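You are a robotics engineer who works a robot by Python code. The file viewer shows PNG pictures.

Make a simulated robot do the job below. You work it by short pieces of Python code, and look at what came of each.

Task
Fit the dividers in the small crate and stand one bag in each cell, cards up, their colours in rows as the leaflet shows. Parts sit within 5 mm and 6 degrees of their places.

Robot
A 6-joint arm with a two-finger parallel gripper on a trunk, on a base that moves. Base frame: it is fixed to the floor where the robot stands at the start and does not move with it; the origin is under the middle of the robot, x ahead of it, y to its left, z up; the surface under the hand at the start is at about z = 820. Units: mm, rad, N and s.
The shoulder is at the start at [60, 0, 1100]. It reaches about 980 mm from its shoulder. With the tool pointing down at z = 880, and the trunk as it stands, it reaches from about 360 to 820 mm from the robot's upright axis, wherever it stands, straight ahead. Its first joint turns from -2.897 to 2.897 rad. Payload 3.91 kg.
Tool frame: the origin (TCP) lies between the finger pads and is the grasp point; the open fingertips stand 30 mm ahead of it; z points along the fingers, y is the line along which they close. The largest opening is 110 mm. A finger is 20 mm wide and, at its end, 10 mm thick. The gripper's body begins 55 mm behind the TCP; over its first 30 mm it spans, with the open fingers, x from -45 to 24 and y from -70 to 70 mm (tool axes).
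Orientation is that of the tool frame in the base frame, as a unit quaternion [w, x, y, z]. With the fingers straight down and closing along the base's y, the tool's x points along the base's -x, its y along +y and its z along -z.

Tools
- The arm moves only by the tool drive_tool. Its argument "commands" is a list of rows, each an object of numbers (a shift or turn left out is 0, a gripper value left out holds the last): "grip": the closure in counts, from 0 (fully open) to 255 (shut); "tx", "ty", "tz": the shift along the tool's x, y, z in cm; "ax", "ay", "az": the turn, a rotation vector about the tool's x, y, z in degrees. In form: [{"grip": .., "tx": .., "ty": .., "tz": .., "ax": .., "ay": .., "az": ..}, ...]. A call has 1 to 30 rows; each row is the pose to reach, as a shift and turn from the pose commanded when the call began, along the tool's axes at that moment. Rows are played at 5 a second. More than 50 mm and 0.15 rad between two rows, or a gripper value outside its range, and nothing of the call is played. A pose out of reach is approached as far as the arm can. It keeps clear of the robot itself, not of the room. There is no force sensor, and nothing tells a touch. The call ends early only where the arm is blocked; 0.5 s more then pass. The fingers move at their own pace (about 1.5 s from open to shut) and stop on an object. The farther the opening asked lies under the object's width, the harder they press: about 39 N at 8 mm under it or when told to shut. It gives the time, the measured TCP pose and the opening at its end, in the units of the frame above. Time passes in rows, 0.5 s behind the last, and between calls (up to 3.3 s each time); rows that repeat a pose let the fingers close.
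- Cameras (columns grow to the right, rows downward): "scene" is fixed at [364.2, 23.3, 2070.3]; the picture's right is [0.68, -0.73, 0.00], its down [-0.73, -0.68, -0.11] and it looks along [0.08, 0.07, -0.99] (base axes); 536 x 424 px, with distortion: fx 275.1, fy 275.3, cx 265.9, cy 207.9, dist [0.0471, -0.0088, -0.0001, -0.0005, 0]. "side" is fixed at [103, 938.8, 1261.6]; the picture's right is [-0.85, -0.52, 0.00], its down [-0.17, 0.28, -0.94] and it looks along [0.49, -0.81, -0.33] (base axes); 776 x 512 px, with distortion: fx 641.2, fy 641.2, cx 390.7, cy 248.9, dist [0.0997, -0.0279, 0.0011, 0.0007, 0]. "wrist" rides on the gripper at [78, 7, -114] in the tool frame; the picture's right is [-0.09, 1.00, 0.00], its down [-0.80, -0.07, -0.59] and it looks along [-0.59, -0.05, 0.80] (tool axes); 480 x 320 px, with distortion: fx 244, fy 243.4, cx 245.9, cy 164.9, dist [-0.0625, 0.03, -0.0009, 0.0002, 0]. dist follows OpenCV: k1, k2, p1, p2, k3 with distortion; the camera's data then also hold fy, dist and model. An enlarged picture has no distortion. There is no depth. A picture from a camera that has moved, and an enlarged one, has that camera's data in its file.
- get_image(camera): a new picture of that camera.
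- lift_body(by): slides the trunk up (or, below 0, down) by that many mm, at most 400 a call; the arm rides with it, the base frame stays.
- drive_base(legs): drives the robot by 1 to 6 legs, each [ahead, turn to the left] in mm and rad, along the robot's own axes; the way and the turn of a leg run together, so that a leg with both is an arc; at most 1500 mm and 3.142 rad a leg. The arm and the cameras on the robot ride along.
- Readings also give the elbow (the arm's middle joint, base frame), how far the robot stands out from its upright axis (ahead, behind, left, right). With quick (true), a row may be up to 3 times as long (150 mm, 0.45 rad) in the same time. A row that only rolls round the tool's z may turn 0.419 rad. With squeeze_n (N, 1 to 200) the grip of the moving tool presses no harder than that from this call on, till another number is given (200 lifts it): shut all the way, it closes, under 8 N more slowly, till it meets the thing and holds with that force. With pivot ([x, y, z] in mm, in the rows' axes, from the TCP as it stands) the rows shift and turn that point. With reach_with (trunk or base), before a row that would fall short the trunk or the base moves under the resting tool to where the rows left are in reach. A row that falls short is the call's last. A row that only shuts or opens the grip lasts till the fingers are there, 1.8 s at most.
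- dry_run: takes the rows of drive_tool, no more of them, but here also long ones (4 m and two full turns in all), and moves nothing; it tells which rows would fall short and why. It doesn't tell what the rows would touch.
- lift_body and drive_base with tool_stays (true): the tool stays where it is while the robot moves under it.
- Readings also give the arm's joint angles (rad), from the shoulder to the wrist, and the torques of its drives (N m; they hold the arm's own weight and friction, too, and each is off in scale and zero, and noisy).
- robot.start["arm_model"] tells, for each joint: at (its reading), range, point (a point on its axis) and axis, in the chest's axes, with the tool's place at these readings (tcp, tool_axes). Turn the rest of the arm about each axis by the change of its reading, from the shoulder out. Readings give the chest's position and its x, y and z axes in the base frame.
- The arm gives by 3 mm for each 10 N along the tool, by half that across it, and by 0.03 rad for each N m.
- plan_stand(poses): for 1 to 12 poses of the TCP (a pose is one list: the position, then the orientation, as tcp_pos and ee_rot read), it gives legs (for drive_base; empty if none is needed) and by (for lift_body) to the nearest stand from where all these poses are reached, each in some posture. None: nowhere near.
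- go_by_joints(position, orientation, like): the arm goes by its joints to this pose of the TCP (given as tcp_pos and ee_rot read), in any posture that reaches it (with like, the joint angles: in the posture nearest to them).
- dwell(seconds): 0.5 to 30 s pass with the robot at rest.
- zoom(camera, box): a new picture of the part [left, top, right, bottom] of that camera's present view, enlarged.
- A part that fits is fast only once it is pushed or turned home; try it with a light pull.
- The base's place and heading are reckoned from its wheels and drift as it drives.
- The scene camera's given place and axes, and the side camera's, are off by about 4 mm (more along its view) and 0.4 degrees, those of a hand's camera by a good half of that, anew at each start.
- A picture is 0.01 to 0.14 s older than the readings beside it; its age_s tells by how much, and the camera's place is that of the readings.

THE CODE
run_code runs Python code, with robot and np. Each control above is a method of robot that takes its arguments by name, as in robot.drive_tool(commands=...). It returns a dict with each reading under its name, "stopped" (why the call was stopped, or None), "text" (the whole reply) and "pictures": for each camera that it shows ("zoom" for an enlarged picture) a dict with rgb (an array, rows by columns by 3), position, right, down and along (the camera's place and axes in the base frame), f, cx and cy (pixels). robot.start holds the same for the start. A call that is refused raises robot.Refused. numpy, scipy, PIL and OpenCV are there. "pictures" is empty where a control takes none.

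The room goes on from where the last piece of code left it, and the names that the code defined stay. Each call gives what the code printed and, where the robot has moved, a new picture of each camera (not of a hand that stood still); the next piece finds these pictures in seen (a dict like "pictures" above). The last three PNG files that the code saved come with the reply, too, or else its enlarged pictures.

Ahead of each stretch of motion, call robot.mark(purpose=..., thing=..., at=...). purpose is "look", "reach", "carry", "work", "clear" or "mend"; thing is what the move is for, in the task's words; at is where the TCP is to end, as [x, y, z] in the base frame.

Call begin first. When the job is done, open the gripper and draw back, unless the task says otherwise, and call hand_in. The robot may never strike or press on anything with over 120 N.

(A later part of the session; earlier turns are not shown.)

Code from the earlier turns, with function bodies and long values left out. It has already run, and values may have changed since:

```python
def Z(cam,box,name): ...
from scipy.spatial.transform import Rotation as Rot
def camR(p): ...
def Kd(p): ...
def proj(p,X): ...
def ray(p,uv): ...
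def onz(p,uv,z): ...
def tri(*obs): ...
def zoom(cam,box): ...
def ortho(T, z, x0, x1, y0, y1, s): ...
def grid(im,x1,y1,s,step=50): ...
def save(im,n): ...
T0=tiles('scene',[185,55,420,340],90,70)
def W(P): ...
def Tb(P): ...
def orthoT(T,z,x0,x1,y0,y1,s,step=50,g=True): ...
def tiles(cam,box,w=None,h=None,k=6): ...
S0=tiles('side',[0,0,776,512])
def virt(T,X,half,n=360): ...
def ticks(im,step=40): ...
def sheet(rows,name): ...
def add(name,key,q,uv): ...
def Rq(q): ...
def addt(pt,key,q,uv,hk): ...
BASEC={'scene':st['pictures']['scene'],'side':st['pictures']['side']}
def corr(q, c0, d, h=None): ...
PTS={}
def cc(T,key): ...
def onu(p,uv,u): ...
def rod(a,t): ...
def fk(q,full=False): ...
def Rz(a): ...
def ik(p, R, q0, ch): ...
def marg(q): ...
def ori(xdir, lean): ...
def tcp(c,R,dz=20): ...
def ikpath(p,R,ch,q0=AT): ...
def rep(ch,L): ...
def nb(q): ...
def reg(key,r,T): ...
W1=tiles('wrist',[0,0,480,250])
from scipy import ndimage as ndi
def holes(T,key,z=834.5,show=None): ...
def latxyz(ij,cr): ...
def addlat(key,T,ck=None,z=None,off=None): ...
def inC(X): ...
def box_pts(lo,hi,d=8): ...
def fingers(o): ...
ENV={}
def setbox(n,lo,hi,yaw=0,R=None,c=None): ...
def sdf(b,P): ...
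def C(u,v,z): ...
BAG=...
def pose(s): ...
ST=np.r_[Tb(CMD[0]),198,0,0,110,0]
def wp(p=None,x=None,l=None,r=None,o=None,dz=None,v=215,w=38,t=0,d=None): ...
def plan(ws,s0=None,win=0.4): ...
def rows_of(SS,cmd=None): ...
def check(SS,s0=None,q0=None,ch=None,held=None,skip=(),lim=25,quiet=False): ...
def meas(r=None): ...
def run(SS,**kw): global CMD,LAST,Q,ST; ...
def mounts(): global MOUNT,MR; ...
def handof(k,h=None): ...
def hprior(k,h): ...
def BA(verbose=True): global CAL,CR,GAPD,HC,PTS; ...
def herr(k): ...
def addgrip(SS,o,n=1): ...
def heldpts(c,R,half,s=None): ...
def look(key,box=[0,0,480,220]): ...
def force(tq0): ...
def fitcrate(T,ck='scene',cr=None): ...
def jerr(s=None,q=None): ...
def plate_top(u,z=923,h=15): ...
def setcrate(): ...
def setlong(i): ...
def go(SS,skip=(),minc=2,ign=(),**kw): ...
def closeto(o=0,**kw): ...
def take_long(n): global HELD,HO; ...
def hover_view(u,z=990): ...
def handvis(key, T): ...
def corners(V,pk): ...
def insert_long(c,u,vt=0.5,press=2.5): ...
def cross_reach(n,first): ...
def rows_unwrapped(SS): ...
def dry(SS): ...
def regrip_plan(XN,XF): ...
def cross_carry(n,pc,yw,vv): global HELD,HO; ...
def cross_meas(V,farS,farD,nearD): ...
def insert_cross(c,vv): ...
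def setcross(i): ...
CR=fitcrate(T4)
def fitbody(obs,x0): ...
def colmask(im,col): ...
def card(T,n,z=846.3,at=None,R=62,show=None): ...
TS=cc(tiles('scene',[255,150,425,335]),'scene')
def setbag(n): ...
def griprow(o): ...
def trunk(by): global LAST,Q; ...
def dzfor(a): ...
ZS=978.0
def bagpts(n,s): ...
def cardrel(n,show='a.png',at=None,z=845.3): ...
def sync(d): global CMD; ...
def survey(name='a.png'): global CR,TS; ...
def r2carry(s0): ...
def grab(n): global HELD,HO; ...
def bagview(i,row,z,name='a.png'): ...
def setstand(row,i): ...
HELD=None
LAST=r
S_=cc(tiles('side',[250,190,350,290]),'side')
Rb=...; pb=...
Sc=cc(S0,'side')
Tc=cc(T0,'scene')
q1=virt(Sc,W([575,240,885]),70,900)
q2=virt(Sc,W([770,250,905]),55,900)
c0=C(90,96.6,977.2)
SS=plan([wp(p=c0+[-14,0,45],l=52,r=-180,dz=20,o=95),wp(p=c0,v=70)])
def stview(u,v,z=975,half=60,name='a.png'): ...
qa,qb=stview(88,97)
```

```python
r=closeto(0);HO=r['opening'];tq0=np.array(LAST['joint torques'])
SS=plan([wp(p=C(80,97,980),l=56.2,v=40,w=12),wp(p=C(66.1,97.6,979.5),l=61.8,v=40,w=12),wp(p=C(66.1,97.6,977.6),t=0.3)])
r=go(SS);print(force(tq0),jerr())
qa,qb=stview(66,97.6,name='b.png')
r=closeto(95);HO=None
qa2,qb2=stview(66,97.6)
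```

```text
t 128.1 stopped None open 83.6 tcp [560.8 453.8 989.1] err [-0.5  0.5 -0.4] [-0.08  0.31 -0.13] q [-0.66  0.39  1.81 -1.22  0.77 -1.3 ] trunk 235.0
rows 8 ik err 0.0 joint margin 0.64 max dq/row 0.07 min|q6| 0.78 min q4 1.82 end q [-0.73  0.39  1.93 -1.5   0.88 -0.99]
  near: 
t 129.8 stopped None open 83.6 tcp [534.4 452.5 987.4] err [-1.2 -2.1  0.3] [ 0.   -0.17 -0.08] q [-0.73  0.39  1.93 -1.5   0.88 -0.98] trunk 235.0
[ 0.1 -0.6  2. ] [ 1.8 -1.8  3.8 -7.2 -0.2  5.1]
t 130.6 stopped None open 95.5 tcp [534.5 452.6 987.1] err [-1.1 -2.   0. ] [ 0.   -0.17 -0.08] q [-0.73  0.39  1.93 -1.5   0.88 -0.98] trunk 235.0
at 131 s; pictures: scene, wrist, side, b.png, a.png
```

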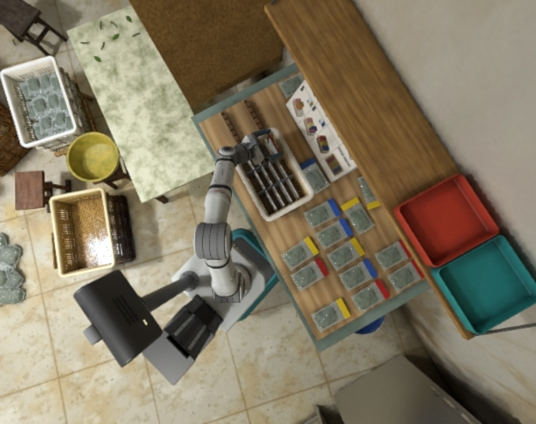

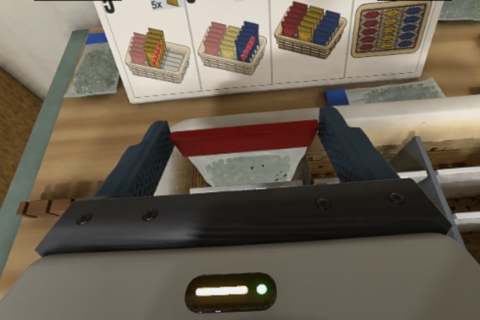

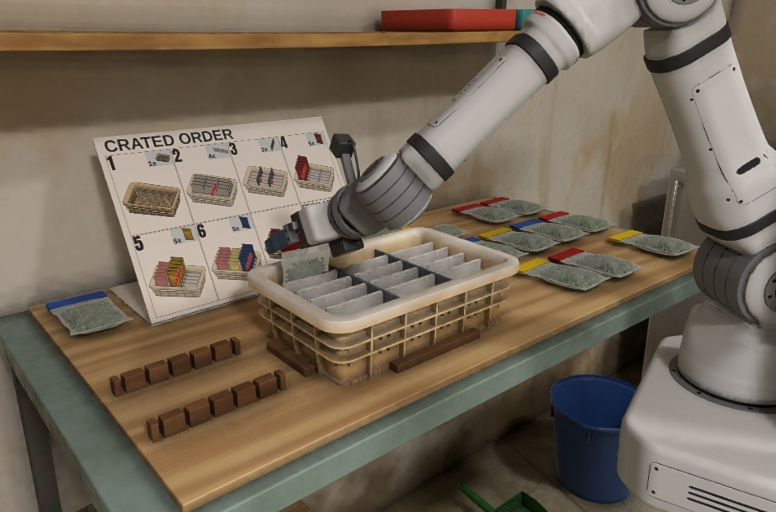

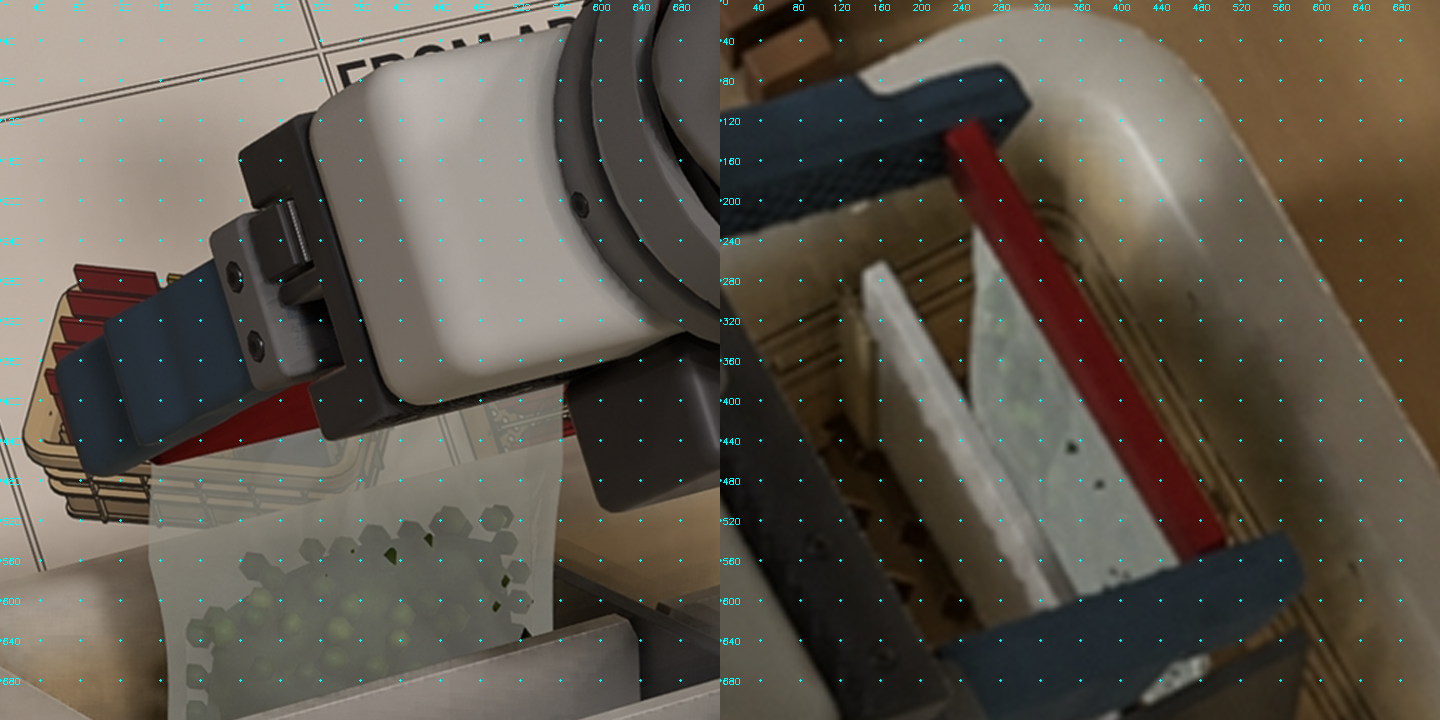

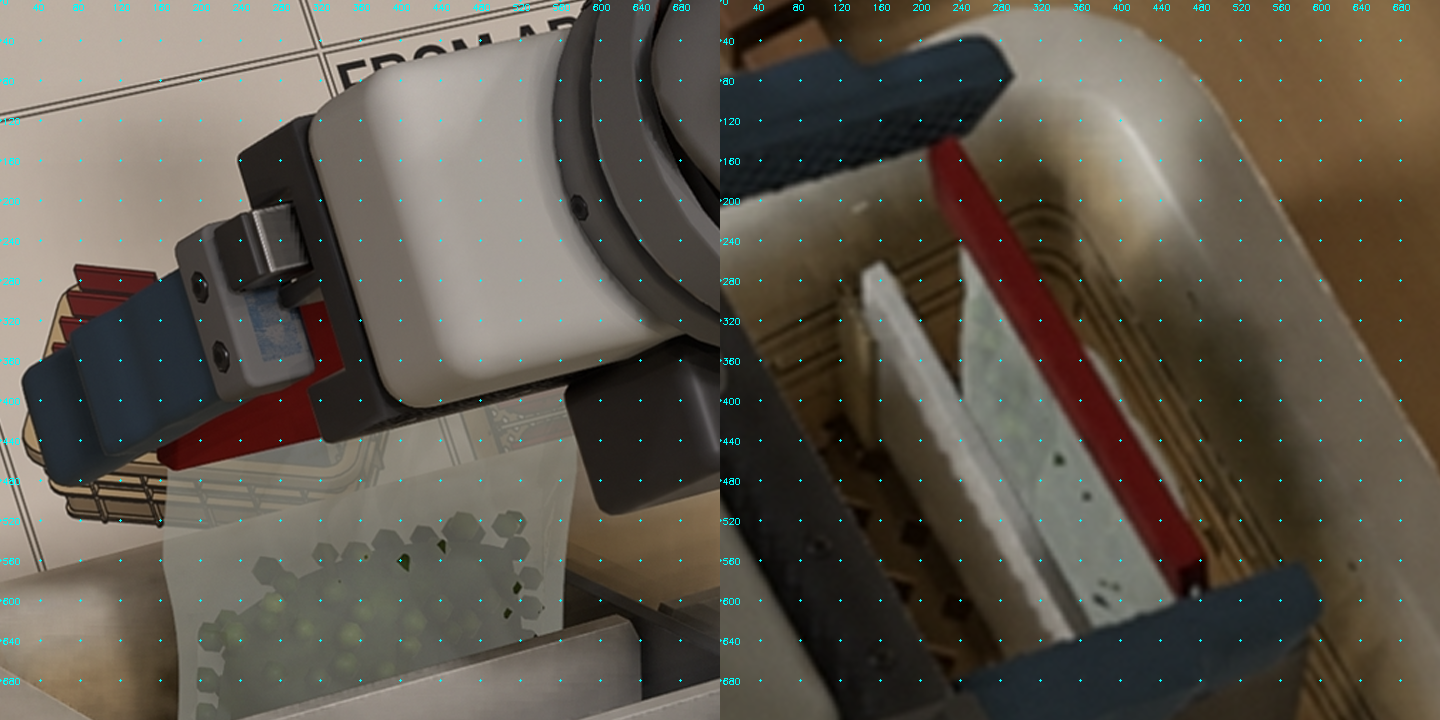

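```python
for nm,A_,B_,pk in(('held',qa,qb,[((153,464),(236,212)),]),('free',qa2,qb2,[((172,470),(222,215))])):
    X,e=tri((A_,pk[0][0]),(B_,pk[0][1]));print(nm,'card low left near corner',inC(X).round(1),e)
print('top far-left',inC(onz(qb,[(255,118)],990.3)).round(1),inC(onz(qb2,[(234,135)],990.3)).round(1))
print('top far-right',inC(onz(qb,[(508,531)],990.3)).round(1),inC(onz(qb2,[(487,553)],990.3)).round(1))
print('divider top left end',inC(onz(qb2,[(143,272),(166,260)],922.8)).round(1))
# thickness profile of a lying bag from the start pictures
Sc=cc(S0,'side');Tc=cc(T0,'scene')
qa3=virt(Sc,W([400,-285,845]),70,1200);qb3=virt(Tc,W([400,-285,845]),70,700)
save(ticks(qa3['rgb'])[380:860],'a.png');save(ticks(qb3['rgb']),'b.png')
qw=virt(cc(W1,'w1'),W([592,-96,845]),75,800);save(ticks(qw['rgb']),'c.png')
```

```text
held card low left near corner [ 64.2 136.2 964.8] [2.8, 2.8]
free card low left near corner [ 61.1 135.8 964.9] [1.6, 1.6]
top far-left [[ 68.4 138.6 990.3]] [[ 63.8 137.6 990.3]]
top far-right [[ 69.9  55.5 990.3]] [[ 65.   53.9 990.3]]
divider top left end [[ 50.8 145.5 922.8]
 [ 55.5 145.5 922.8]]
at 131 s; pictures: a.png, b.png, c.png
```

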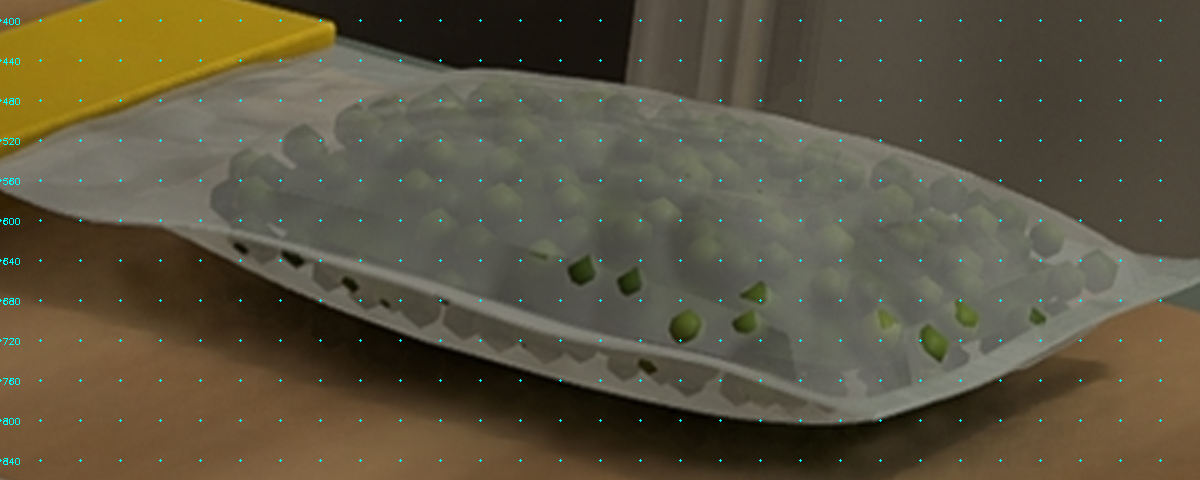

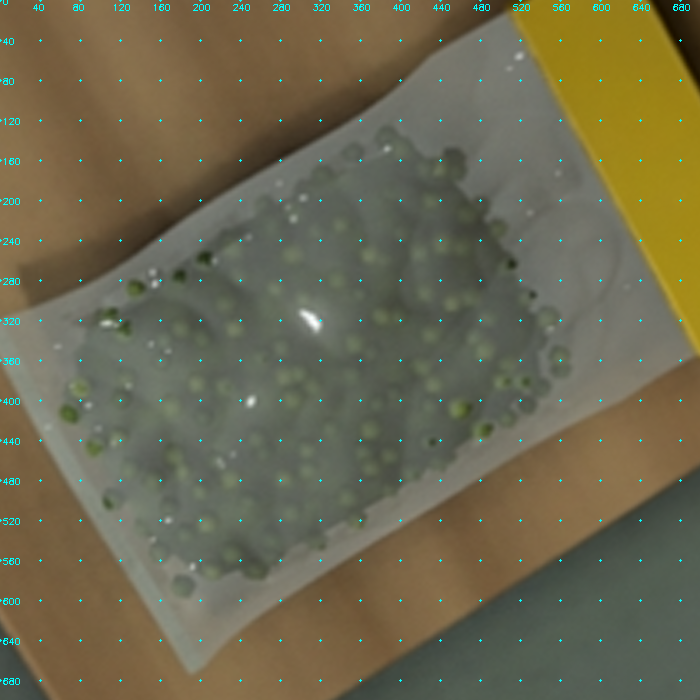

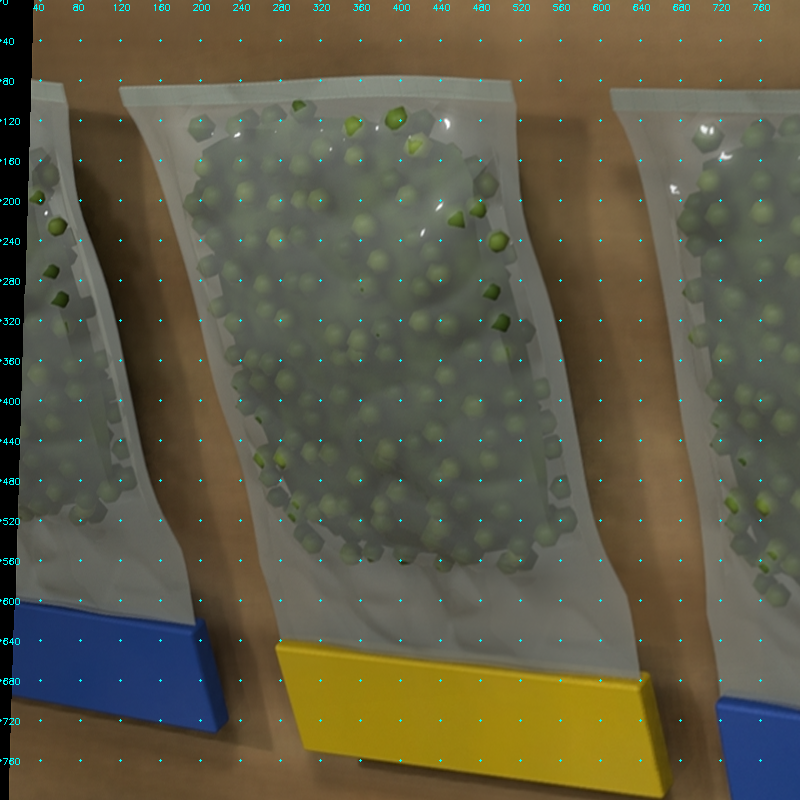

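```python
def orthoC(T,z,u0,u1,v0,v1,s,g=True,step=10):
    Rc=Rz(CR[3]);o=CR[:3]*[1,1,0]
    T2=[dict(p,position=(Tb(p['position'])-o)@Rc,right=Tb(p['right'])@Rc,down=Tb(p['down'])@Rc,along=Tb(p['along'])@Rc) for p in T]
    im=ortho(T2,z,u0,u1,v0,v1,s);return grid(im,u1,v1,s,step) if g else im
def dividers(T,vs=(125,98,70,25,0,-25,-70,-98,-125)):
    im=orthoC(T,922.8,-70,70,-150,150,8,g=False).astype(float).min(2);out=np.zeros((4,len(vs)))
    for j,v in enumerate(vs):
        pr=ndi.gaussian_filter1d(im[:,int((150-v-5)*8):int((150-v+5)*8)].mean(1),2);d=np.gradient(pr)
        for i in range(4):
            r0=int((70-(-52+36*i))*8);k=r0-20+np.argmax(d[r0-20:r0+20]);out[i,j]=70-k/8-2
    return out
DV=dividers(TS);print((DV-np.array([-54,-18,18,54])[:,None]).round(1))
save(orthoC(TS,922.8,-110,110,-165,165,4,step=20),'a.png')
```

```text
[[-0.9 -0.8 -0.6 -0.6 -0.5 -0.6 -0.4 -0.2 -0.2]
 [-0.9 -0.8 -0.6 -0.6 -0.5 -0.4 -0.4 -0.2 -0.1]
 [-0.9 -0.8 -0.6 -0.5 -0.5 -0.4 -0.2 -0.1  0. ]
 [-0.9 -0.8 -0.6 -0.4 -0.5 -0.4 -0.1 -0.2 -0.1]]
at 131 s; pictures: a.png
```

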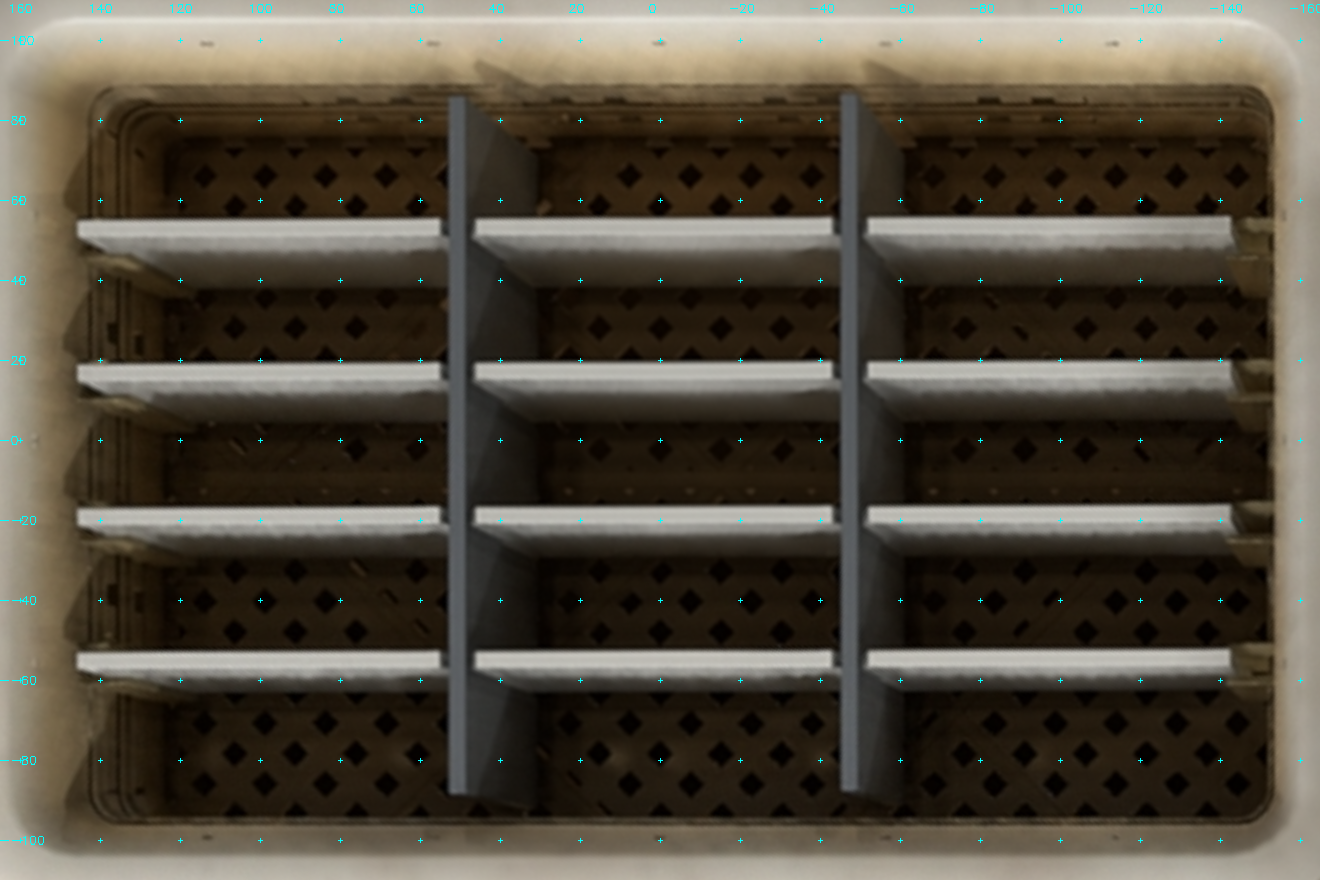

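```python
def cardtop(T,row,u,z=990.3,v=None,rng=16,pr=True):
    v=dict(R=98,Y=0,B=-98)[row] if v is None else v;s=8
    im=orthoC(T,z,u-rng,u+rng,v-50,v+50,s,g=False);m=ndi.binary_opening(colmask(im,row),iterations=2)
    lab,k=ndi.label(m)
    if k==0: return None
    best=None
    for i in range(1,k+1):
        mm=lab==i
        cols=np.nonzero(mm.any(0))[0]
        if len(cols)<200 or mm[0].any(): continue
        top=np.array([np.argmax(mm[:,c]) for c in cols]);ue=u+rng-(top-.5)/s;ve=v+50-cols/s
        ok=(ve<ve.max()-4)&(ve>v-36);pf=np.polyfit(ve[ok]-v,ue[ok],1)
        for _ in range(3):
            ok2=ok&(np.abs(np.polyval(pf,ve-v)-ue)<0.5)
            if ok2.sum()>30: pf=np.polyfit(ve[ok2]-v,ue[ok2],1)
        on=np.abs(np.polyval(pf,ve-v)-ue)<1.3;res=(pf[1]-2.75,ve[on].max()-41.8,-np.degrees(np.arctan(pf[0])),ve[on].max()-ve[on].min())
        if best is None or abs(res[0]-u)<abs(best[0]-u): best=res
    if pr and best: print(row,'card top u %.1f v %.1f yaw %.1f seen %.0f'%best)
    return best
def topshot(u,v,z=990):
    pt=proj(cc([BASEC['scene']],'scene')[0],W(C(u,v,z)))[0];return cc([zoom('scene',[pt[0]-44,pt[1]-35,pt[0]+45,pt[1]+35.5])],'scene')
cardtop(topshot(64,98),'R',64)
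r=closeto(0);HO=r['opening'];cardtop(topshot(64,98),'R',64)
SS=plan([wp(d=[1.2,.8,2],l=61,t=0.3),wp(d=[2.0,.9,0],l=59.7,t=0.4),wp(d=[0,0,-2.1],t=0.3)],win=0.2)
r=go(SS);print(jerr());cardtop(topshot(64,98),'R',64)
```

```text
R card top u 61.3 v 95.8 yaw 0.7 seen 84
t 131.8 stopped None open 83.5 tcp [535.9 453.9 986.7] err [ 0.3 -0.7 -0.4] [ 0.14 -0.4  -0.02] q [-0.73  0.39  1.93 -1.51  0.88 -0.97] trunk 235.0
R card top u 61.0 v 96.7 yaw 0.5 seen 84
rows 6 ik err 0.0 joint margin 0.64 max dq/row 0.02 min|q6| 0.86 min q4 1.90 end q [-0.72  0.39  1.9  -1.44  0.86 -1.04]
  near: 
t 133.3 stopped None open 83.5 tcp [539.2 457.1 989.1] err [0.1 0.8 1.5] [0.13 0.04 0.21] q [-0.72  0.39  1.9  -1.44  0.86 -1.05] trunk 235.0
[ 0.7 -0.6 -2.9  6.  -1.  -4.9]
R card top u 65.1 v 100.3 yaw 0.3 seen 84
at 133 s; pictures: scene, wrist, side, 772_zoom.png, 774_zoom.png, 776_zoom.png
```

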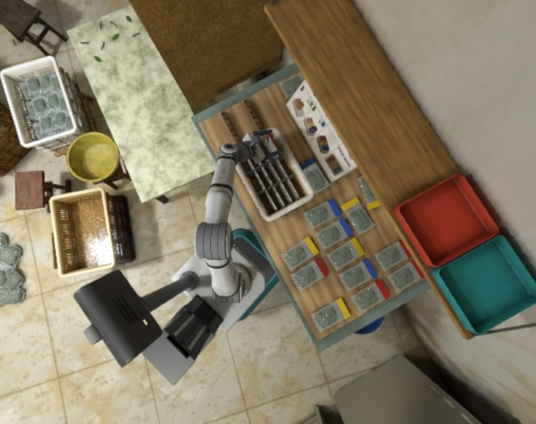

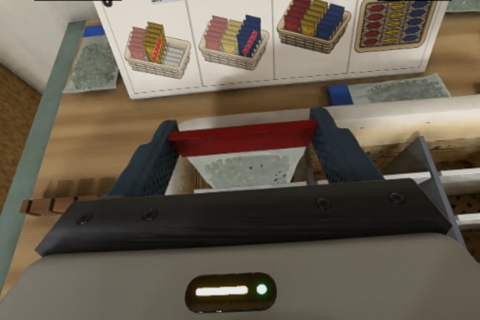

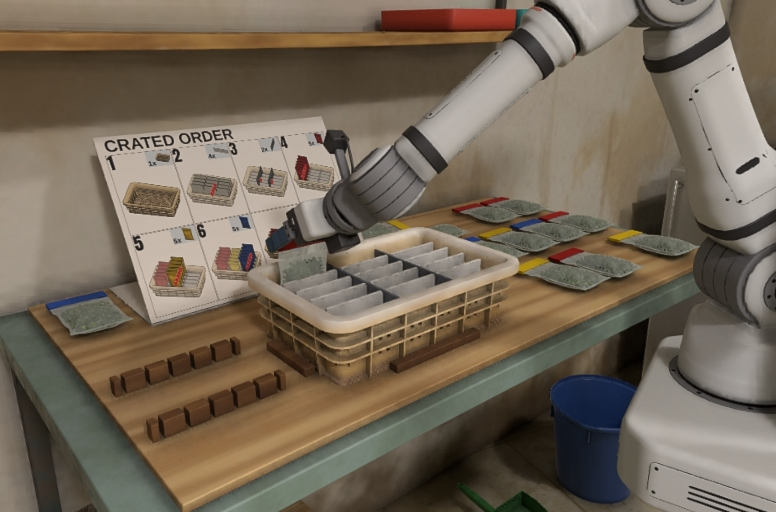

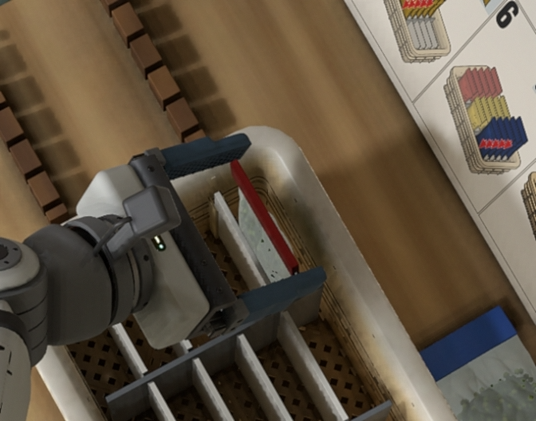

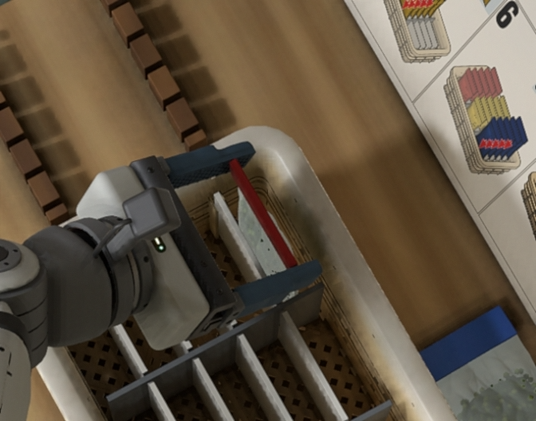

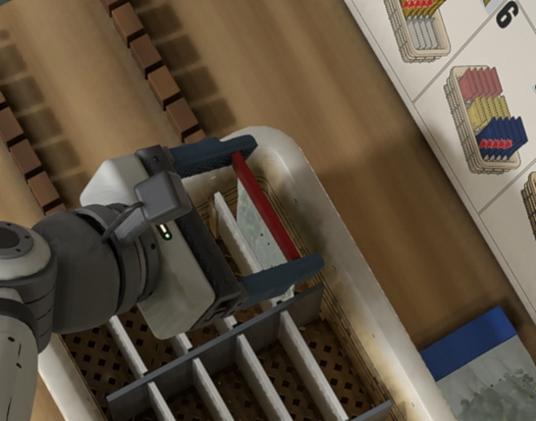

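```python
r=closeto(95);HO=None
k=cardtop(topshot(64,98),'R',68)
qa2,qb2=stview(66,97.6)
```

```text
t 134.1 stopped None open 95.6 tcp [539.4 457.2 988.8] err [0.3 0.9 1.2] [0.13 0.04 0.21] q [-0.72  0.39  1.9  -1.44  0.86 -1.05] trunk 235.0
R card top u 63.7 v 99.1 yaw 0.6 seen 84
at 134 s; pictures: scene, wrist, side, a.png
```

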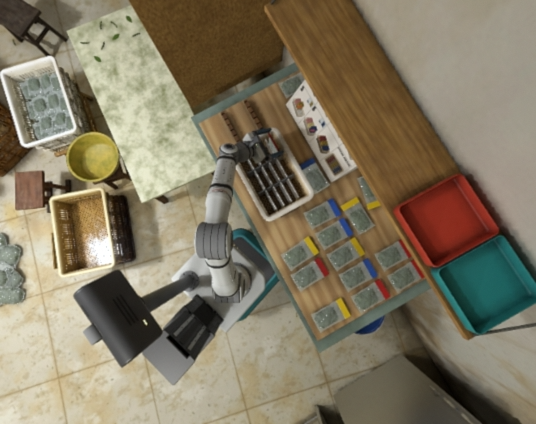

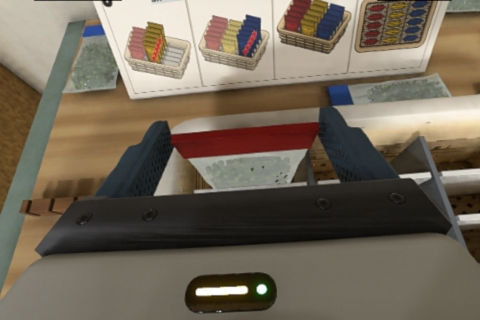

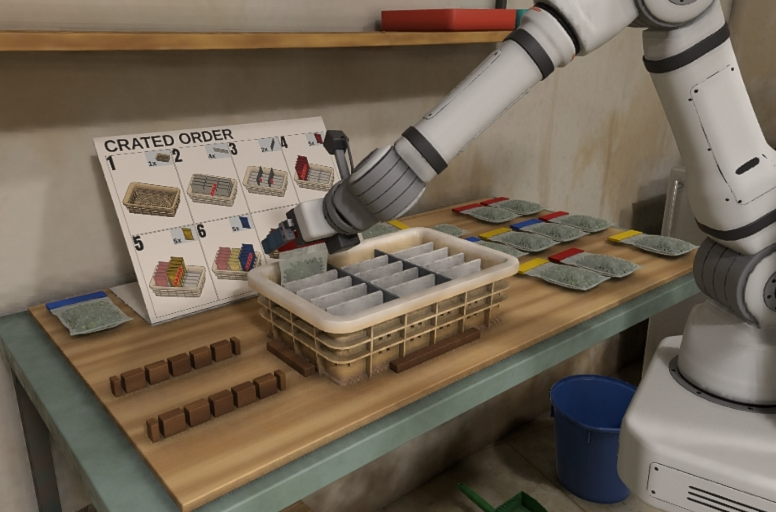

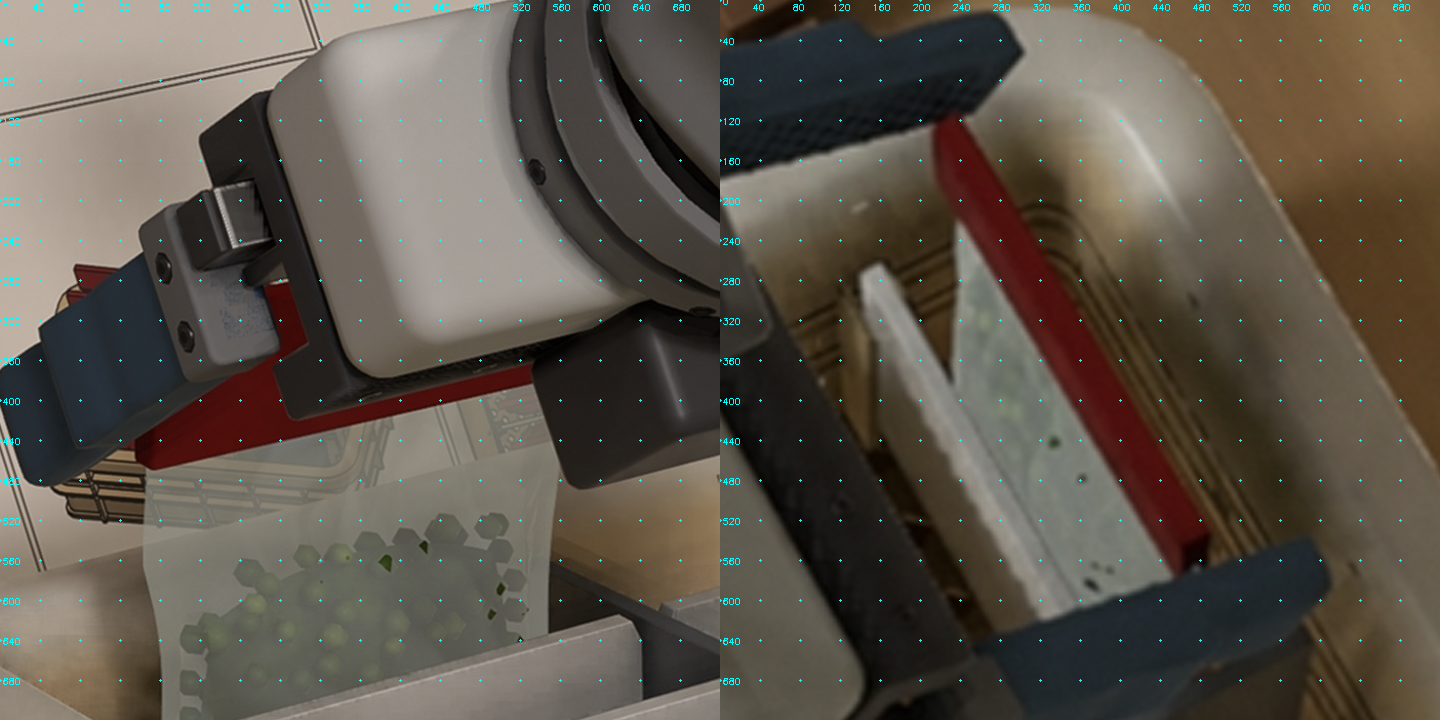

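```python
ZC=843.0;GO=4.0
def setstand(row,i,u=None,v=None):
    u=-72+36*i+(4 if i<4 else -7) if u is None else u
    ENV['S%s%d'%(row,i)]=(C(u,dict(R=98.6,Y=1,B=-97.5)[row] if v is None else v,ZS-25),np.array([3.5,41.8,37.5]),Rz(CR[3]))
setstand('R',4,64.5,99.1)
def gpoint(n,at=None):
    u,v,an=at or BAG[n];return np.array([u+GO*np.cos(np.radians(an)),v+GO*np.sin(np.radians(an)),ZC])
def dzfor(a):
    a=np.radians(abs(a));return 30-(8.2-10*np.sin(a))/np.cos(a)
def backoff(k=40,up=22):
    R=pose(ST)[1];return wp(d=-R[:,2]*k+[0,0,up],v=150)
def pre(n,a,o=89,h=22):
    G=gpoint(n);an=BAG[n][2];d=np.array([np.cos(np.radians(an)),np.sin(np.radians(an)),0])
    return [wp(p=G+d*20+[0,0,h+55],x=180+an,l=-a,r=0,o=o,dz=dzfor(a),w=55,v=260),wp(p=G+d*4+[0,0,h],v=110)]
n='R1';a_=40
SS=plan([backoff(),wp(p=[500,200,1050],l=20,r=-105,w=60,v=260)]+pre(n,a_))
assert dry(SS)
robot.mark(purpose='reach',thing='red bag',at=W(pose(SS[-1])[0]-[4,0,22]).tolist())
r=go(SS,quick=True);print(jerr());k,ref=cardrel(n)
```

```text
every row is in reach
rows 25 ik err 0.0 joint margin 0.40 max dq/row 0.18 min|q6| 0.76 min q4 1.69 end q [ 0.55  0.56  1.76 -0.17  1.5  -0.19]
  near: fing-SR4 5@0, fing-Y1c 11@24, fing-R1c 12@24, fing-board 25@24
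t 139.6 stopped None open 88.7 tcp [508.4 -93.3 886.9] err [-0.7  0.2  0.7] [-0.11  0.3  -0.02] q [ 0.55  0.56  1.76 -0.17  1.51 -0.19] trunk 235.0
[-0.4 -0.9  0.2 -2.2  5.   0.2]
R1 {'c': array([483. , -94.3]), 'a': np.float64(1.4), 'h': np.float64(26.1), 'w': np.float64(83.6), 'fill': np.float64(1.01)} hand ref [490.6 -94.2 866.5] cmd [491.3 -93.9 865. ] card-hand [-7.6 -0.1] hand yaw 1.4
at 140 s; pictures: scene, wrist, side, a.png
```

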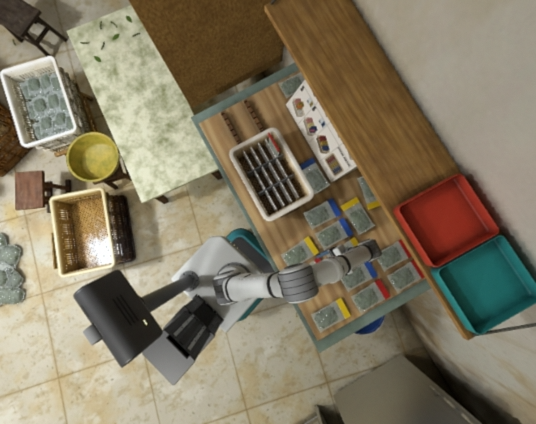

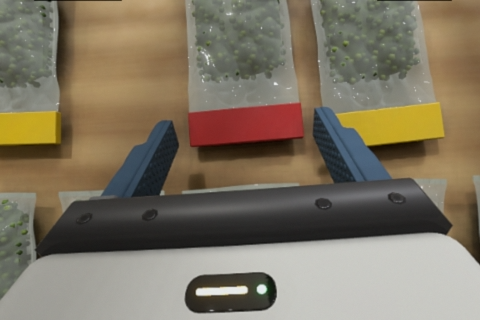

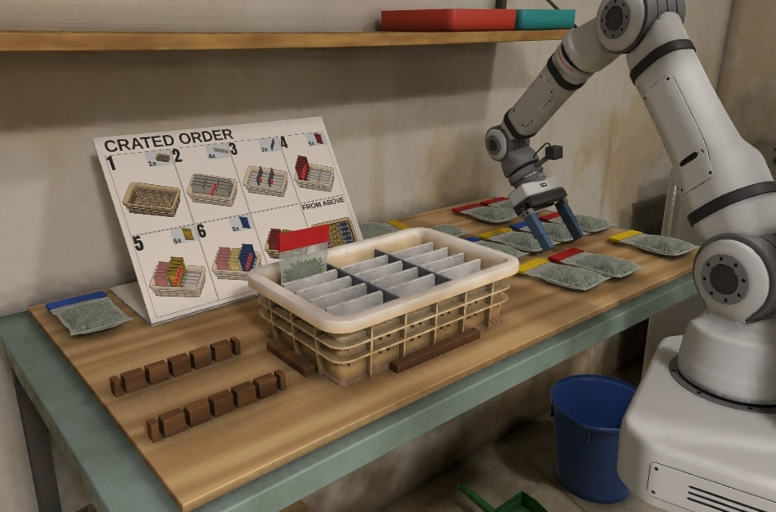

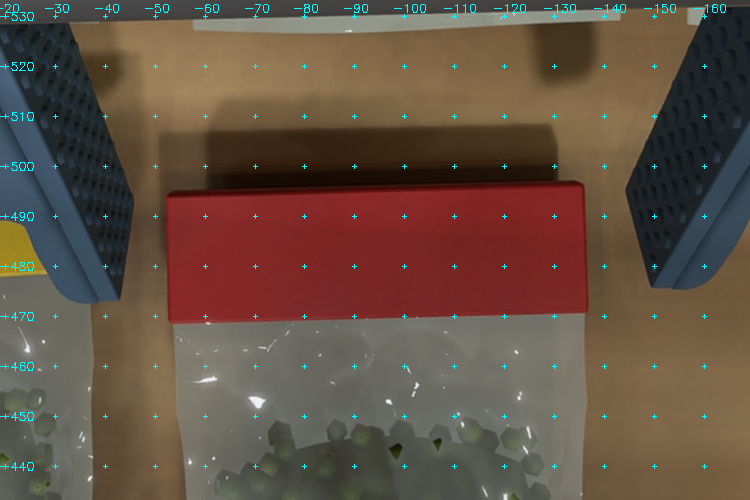

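```python
def descend(n,k,ref,a):
    # correct by where the wrist camera saw the card, then go down beside it
    u0,v0,an0=BAG[n];dc=k['c']-np.array([u0,v0])
    assert np.abs(dc).max()<3 and abs(k['a']-an0)<1.5,('bag moved',dc)
    G=gpoint(n);e=np.array([-np.sin(np.radians(an0)),np.cos(np.radians(an0))]);lat=(k['c']-ref[:2])@e
    assert abs(lat)<2.2,lat
    lat=0 if abs(lat)<0.8 else lat*0.5;G[:2]+=e*(lat+(ST[:2]-G[:2])@e)
    SS=plan([wp(p=G,v=60)]);r=go(SS,minc=0.3)
    assert abs(meas()[0][2]-pose(ST)[0][2])<2.3,'finger landed on something'
LEAN={0:1.6,1:1.6,2:1.6,3:1.6,4:-1.9}
FOOT={'R':(0.3,-1.6),'Y':(0.5,-1.4),'B':(0.7,-1.2)}
VEND=dict(R=98.6,Y=0.8,B=-97.5);VIN=dict(R=100.3,Y=2.8,B=-97)
def seat(row,i,a):
    tau=LEAN[i];ub=-72+36*i+FOOT[row][i==4];t=np.radians(tau)
    return ub+139*np.sin(t),843+139*np.cos(t),91.75-a-tau,ub+147.5*np.sin(t)
def carry_wps(row,i,a,via=None):
    ug,zg,l,ut=seat(row,i,a);y2=np.degrees(CR[3]);sh=-1.6*np.sign(LEAN[i]);x=180+y2
    if ST[3]>360: x+=360
    w=[wp(d=[0,0,38],v=140)]+(via or [])
    vv=min(VIN[row]-60,-190) if row!='B' else -215
    w+=[wp(p=C(ug+sh-12,vv,zg+116),x=x,l=l-(14 if row!='B' else 8),v=235,w=41),wp(p=C(ug+sh,VIN[row],zg+114),l=l,v=235,w=41),wp(p=C(ug+sh,VIN[row],zg+92),v=110)]
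    return w
n='R1';descend(n,k,ref,a_);k2,ref2=cardrel(n,show='b.png');grab(n)
SS=plan(carry_wps('R',3,a_))
assert dry(SS)
robot.mark(purpose='carry',thing='red bag',at=W(pose(SS[-1])[0]-[0,0,92]).tolist())
r=go(SS,ign=[('held','board'),('fing','Y1c'),('fing','board')]);print(jerr())
print(seat('R',3,a_));cardtop(topshot(38,98,1082),'R',38,z=ST[2]+8.5)
qa,qb=bagview(3,'R',ST[2]-4)
```

```text
rows 4 ik err 0.0 joint margin 0.51 max dq/row 0.02 min|q6| 1.45 min q4 1.76 end q [ 0.55  0.59  1.78 -0.17  1.45 -0.18]
  near: fing-Y1c 1@2, fing-R1c 2@2, fing-board 3@3, fing-table 14@3, fing-B3 15@3, fing-Y2 16@3, fing-B2 18@3, body-Y2 20@3, body-B2 20@3, body-B3 20@3
t 140.6 stopped None open 88.7 tcp [505.3 -93.5 863.7] err [ 0.2  0.  -0.5] [-0.07  0.3   0.09] q [ 0.55  0.6   1.78 -0.17  1.46 -0.18] trunk 235.0
R1 {'c': array([482.3, -93.1]), 'a': np.float64(1.6), 'h': np.float64(26.0), 'w': np.float64(83.4), 'fill': np.float64(1.01)} hand ref [486.9 -93.8 842.5] cmd [487.3 -94.  843. ] card-hand [-4.6  0.7] hand yaw 1.5
t 141.6 stopped None open 82.7 tcp [505.5 -93.6 863.5] err [ 0.4 -0.  -0.7] [-0.08  0.41  0.09] q [ 0.55  0.6   1.78 -0.17  1.46 -0.18] trunk 235.0
every row is in reach
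rows 20 ik err 0.0 joint margin 0.46 max dq/row 0.23 min|q6| 0.79 min q4 1.73 end q [-0.75  0.23  1.74 -0.98  0.95  1.59]
  near: held-board 3@0, fing-Y1c 5@0, fing-board 6@0, held-rimL 9@19, held-rimR 11@10, held-Y1 11@2, held-SR4 12@19, held-X1 13@19, held-Y1c 14@0, held-table 14@0, fing-table 17@0, held-D2 18@19, fing-B3 19@0, fing-Y2 19@0, held-D3 20@19, fing-B2 20@0, body-Y2 24@0, body-B2 24@0, body-B3 24@0
t 146.2 stopped None open 82.7 tcp [ 504.6  455.6 1091. ] err [ 0.1 -2.1 -0.7] [-0.25  0.1  -0.08] q [-0.75  0.22  1.74 -0.98  0.95  1.59] trunk 235.0
[-0.3 -3.   2.3  0.1  2.1 -4.2]
(np.float64(40.18110778257607), np.float64(981.9458059906092), 50.15, np.float64(40.41844171172641))
R card top u 42.4 v 96.5 yaw 7.9 seen 68
at 146 s; pictures: scene, wrist, side, b.png, a.png
```

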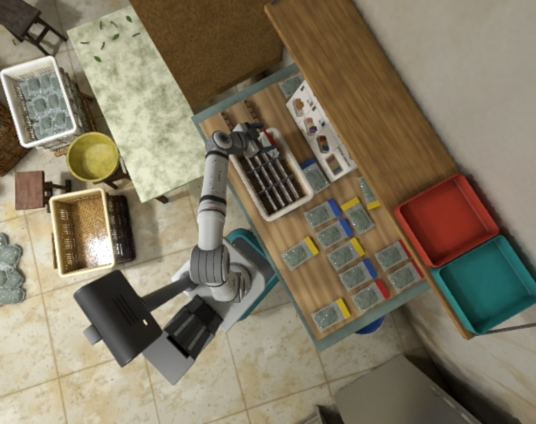

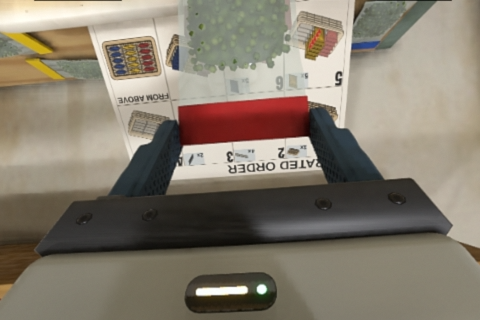

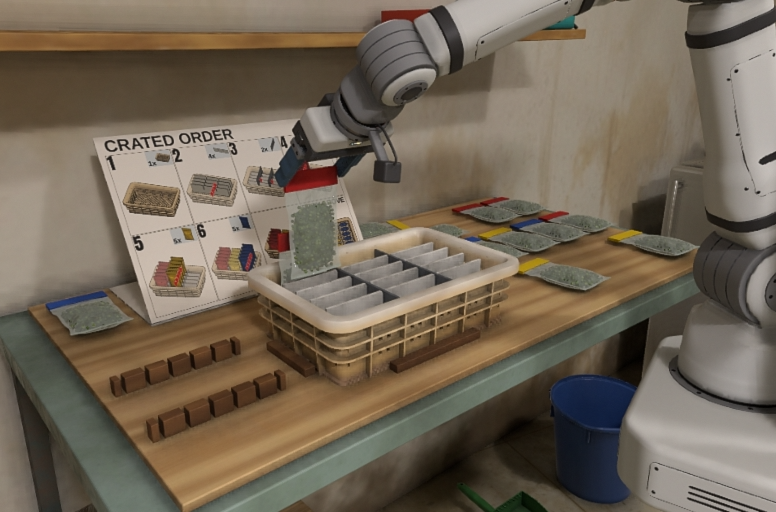

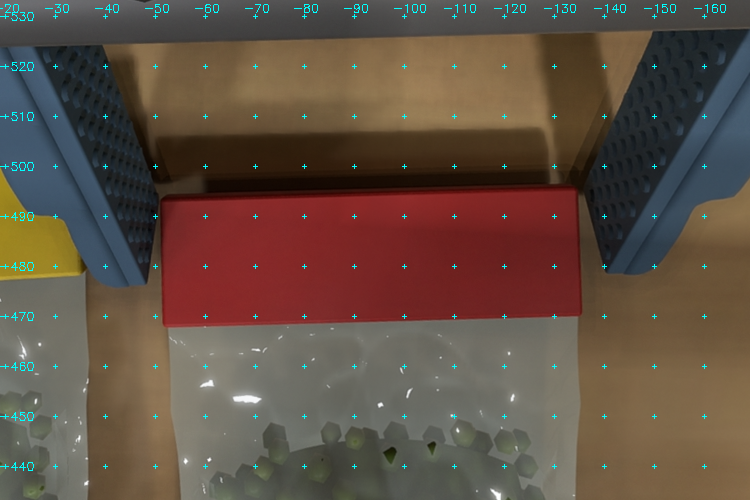

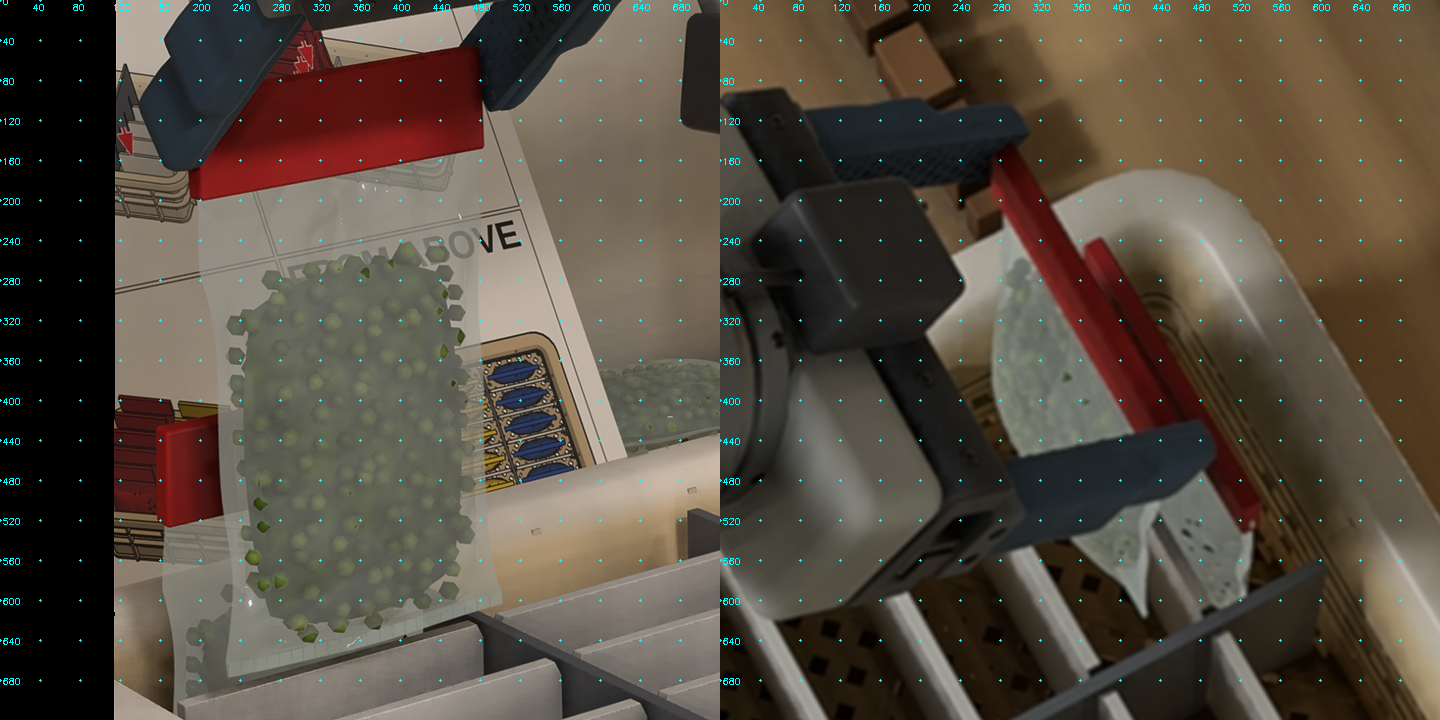

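```python
X,e=tri((qa,(502,603)),(qb,(424,619)));print('botR',inC(X).round(1),e)
pb,Rb=fitbody([(qa,(0,-44,-135),(502,603)),(qb,(0,-44,-135),(424,619)),(qa,(0,41,-135),(227,679)),(qa,(-2.7,41.8,-12.5),(203,200)),(qa,(-2.7,-41.8,-12.5),(485,146)),(qa,(-2.7,-41.8,12.5),(481,47)),(qb,(2.7,41.8,12.5),(294,144)),(qb,(-2.7,41.8,-12.5),(272,193))],np.r_[ST[:3],0,0,0])
print('grip pt',inC(W(pb+Rb@[0,0,4])).round(1),'bottom',inC(W(pb+Rb@[0,0,-135])).round(1),Rot.from_matrix(Rz(-CR[3])@Rb).as_euler('ZYX',degrees=True),'cmd',inC(W(ST[:3])).round(1))
```

```text
botR [ 34.3  57.5 933.8] [0.3, 0.3]
res [0.5 0.4 0.5 0.5 0.3 0.5 0.4 0.3]
grip pt [  38.7   99.1 1073. ] bottom [ 33.9 101.3 934.1] [0.87 1.94 0.91] cmd [  38.6  100.3 1073.9]
at 146 s; pictures: none, as the robot has not moved
```

```python
def lower(row,i,a,du=0,dv=0,dzz=0):
    ug,zg,l,ut=seat(row,i,a);sh=-1.6*np.sign(LEAN[i]);tq0=np.array(LAST['joint torques'])
    SS=plan([wp(p=C(ug+sh+du,(VIN[row]+VEND[row])/2+dv,zg+28),v=95),wp(p=C(ug+du,VEND[row]+dv,zg+7),v=50),wp(p=C(ug+du,VEND[row]+dv,zg-0.3+dzz),v=25)])
    qs,b,e=check(SS);bad=[k for k,v in b.items() if v[0]<1 and k[0]!='held'];assert not bad,bad
    r=run(SS);print('force',force(tq0),'want top u %.1f'%ut)
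    return cardtop(topshot(ut,VEND[row]),row,ut,rng=12)
def letgo(row,i,o=90):
    global HELD,HO
    r=closeto(o);HELD=None;HO=None;ut=seat(row,i,30)[3]
    k=cardtop(topshot(ut,VEND[row]),row,ut,rng=14)
    setstand(row,i,*(k[:2] if k else (None,None)));return k
k=lower('R',3,a_,du=0.3)
```

```text
rows 9 ik err 0.0 joint margin 0.68 max dq/row 0.05 min|q6| 0.83 min q4 1.75 end q [-0.75  0.32  1.88 -1.15  0.83  1.85]
  near: held-D3 -0@7, held-D2 3@2, held-X1 4@7, held-SR4 9@7, held-rimL 9@0, held-board 11@8, fing-SR4 12@7, held-table 22@8
t 148.2 stopped None open 82.7 tcp [ 505.3  454.6 1001.1] err [-1.1 -1.4  1.7] [-0.21 -0.15 -0.08] q [-0.75  0.32  1.88 -1.15  0.84  1.84] trunk 235.0
force [4.3 1.9 6.2] want top u 40.4
R card top u 39.4 v 93.6 yaw 0.2 seen 78
at 148 s; pictures: scene, wrist, side, 819_zoom.png
```

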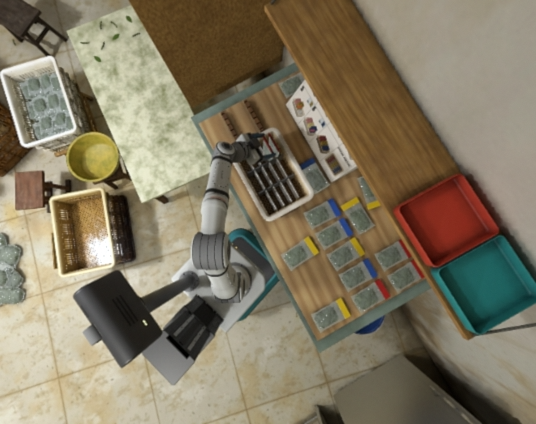

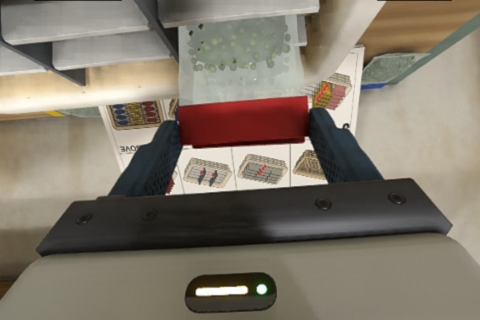

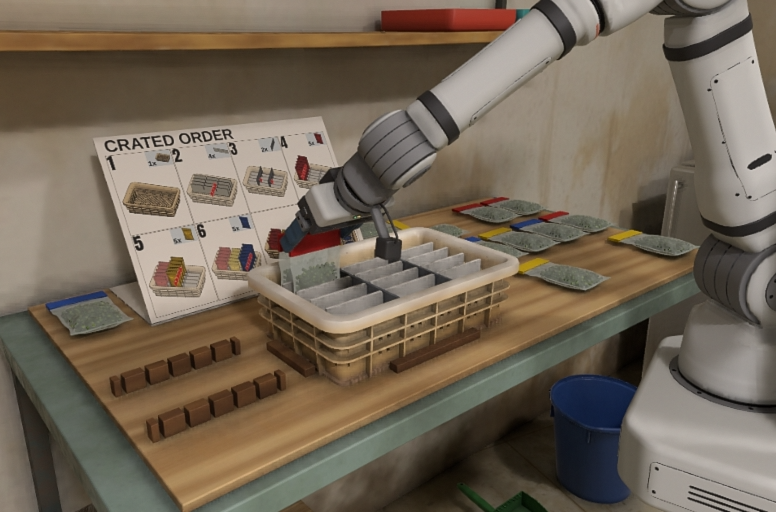

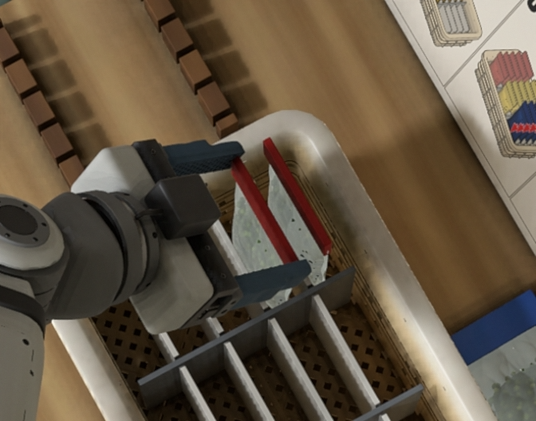

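```python
robot.mark(purpose='clear',thing='red bag',at=W(pose(ST)[0]+[-30,0,48]).tolist())
k=letgo('R',3,o=94);del BAG['R1']
T_=topshot(50,98);cardtop(T_,'R',64,rng=12)
save(orthoC(T_,990.3,0,90,35,160,8),'a.png');print(dividers(T_,vs=(125,98))[3])
```

```text
t 149.0 stopped None open 93.8 tcp [506.3 454.9 997.7] err [-0.1 -1.  -1.7] [0.04 0.3  0.07] q [-0.74  0.32  1.88 -1.15  0.83  1.85] trunk 235.0
R card top u 43.2 v 94.3 yaw 0.2 seen 84
R card top u 68.6 v 98.5 yaw 0.6 seen 85
[51.62 51.62]
at 149 s; pictures: scene, wrist, side, a.png
```

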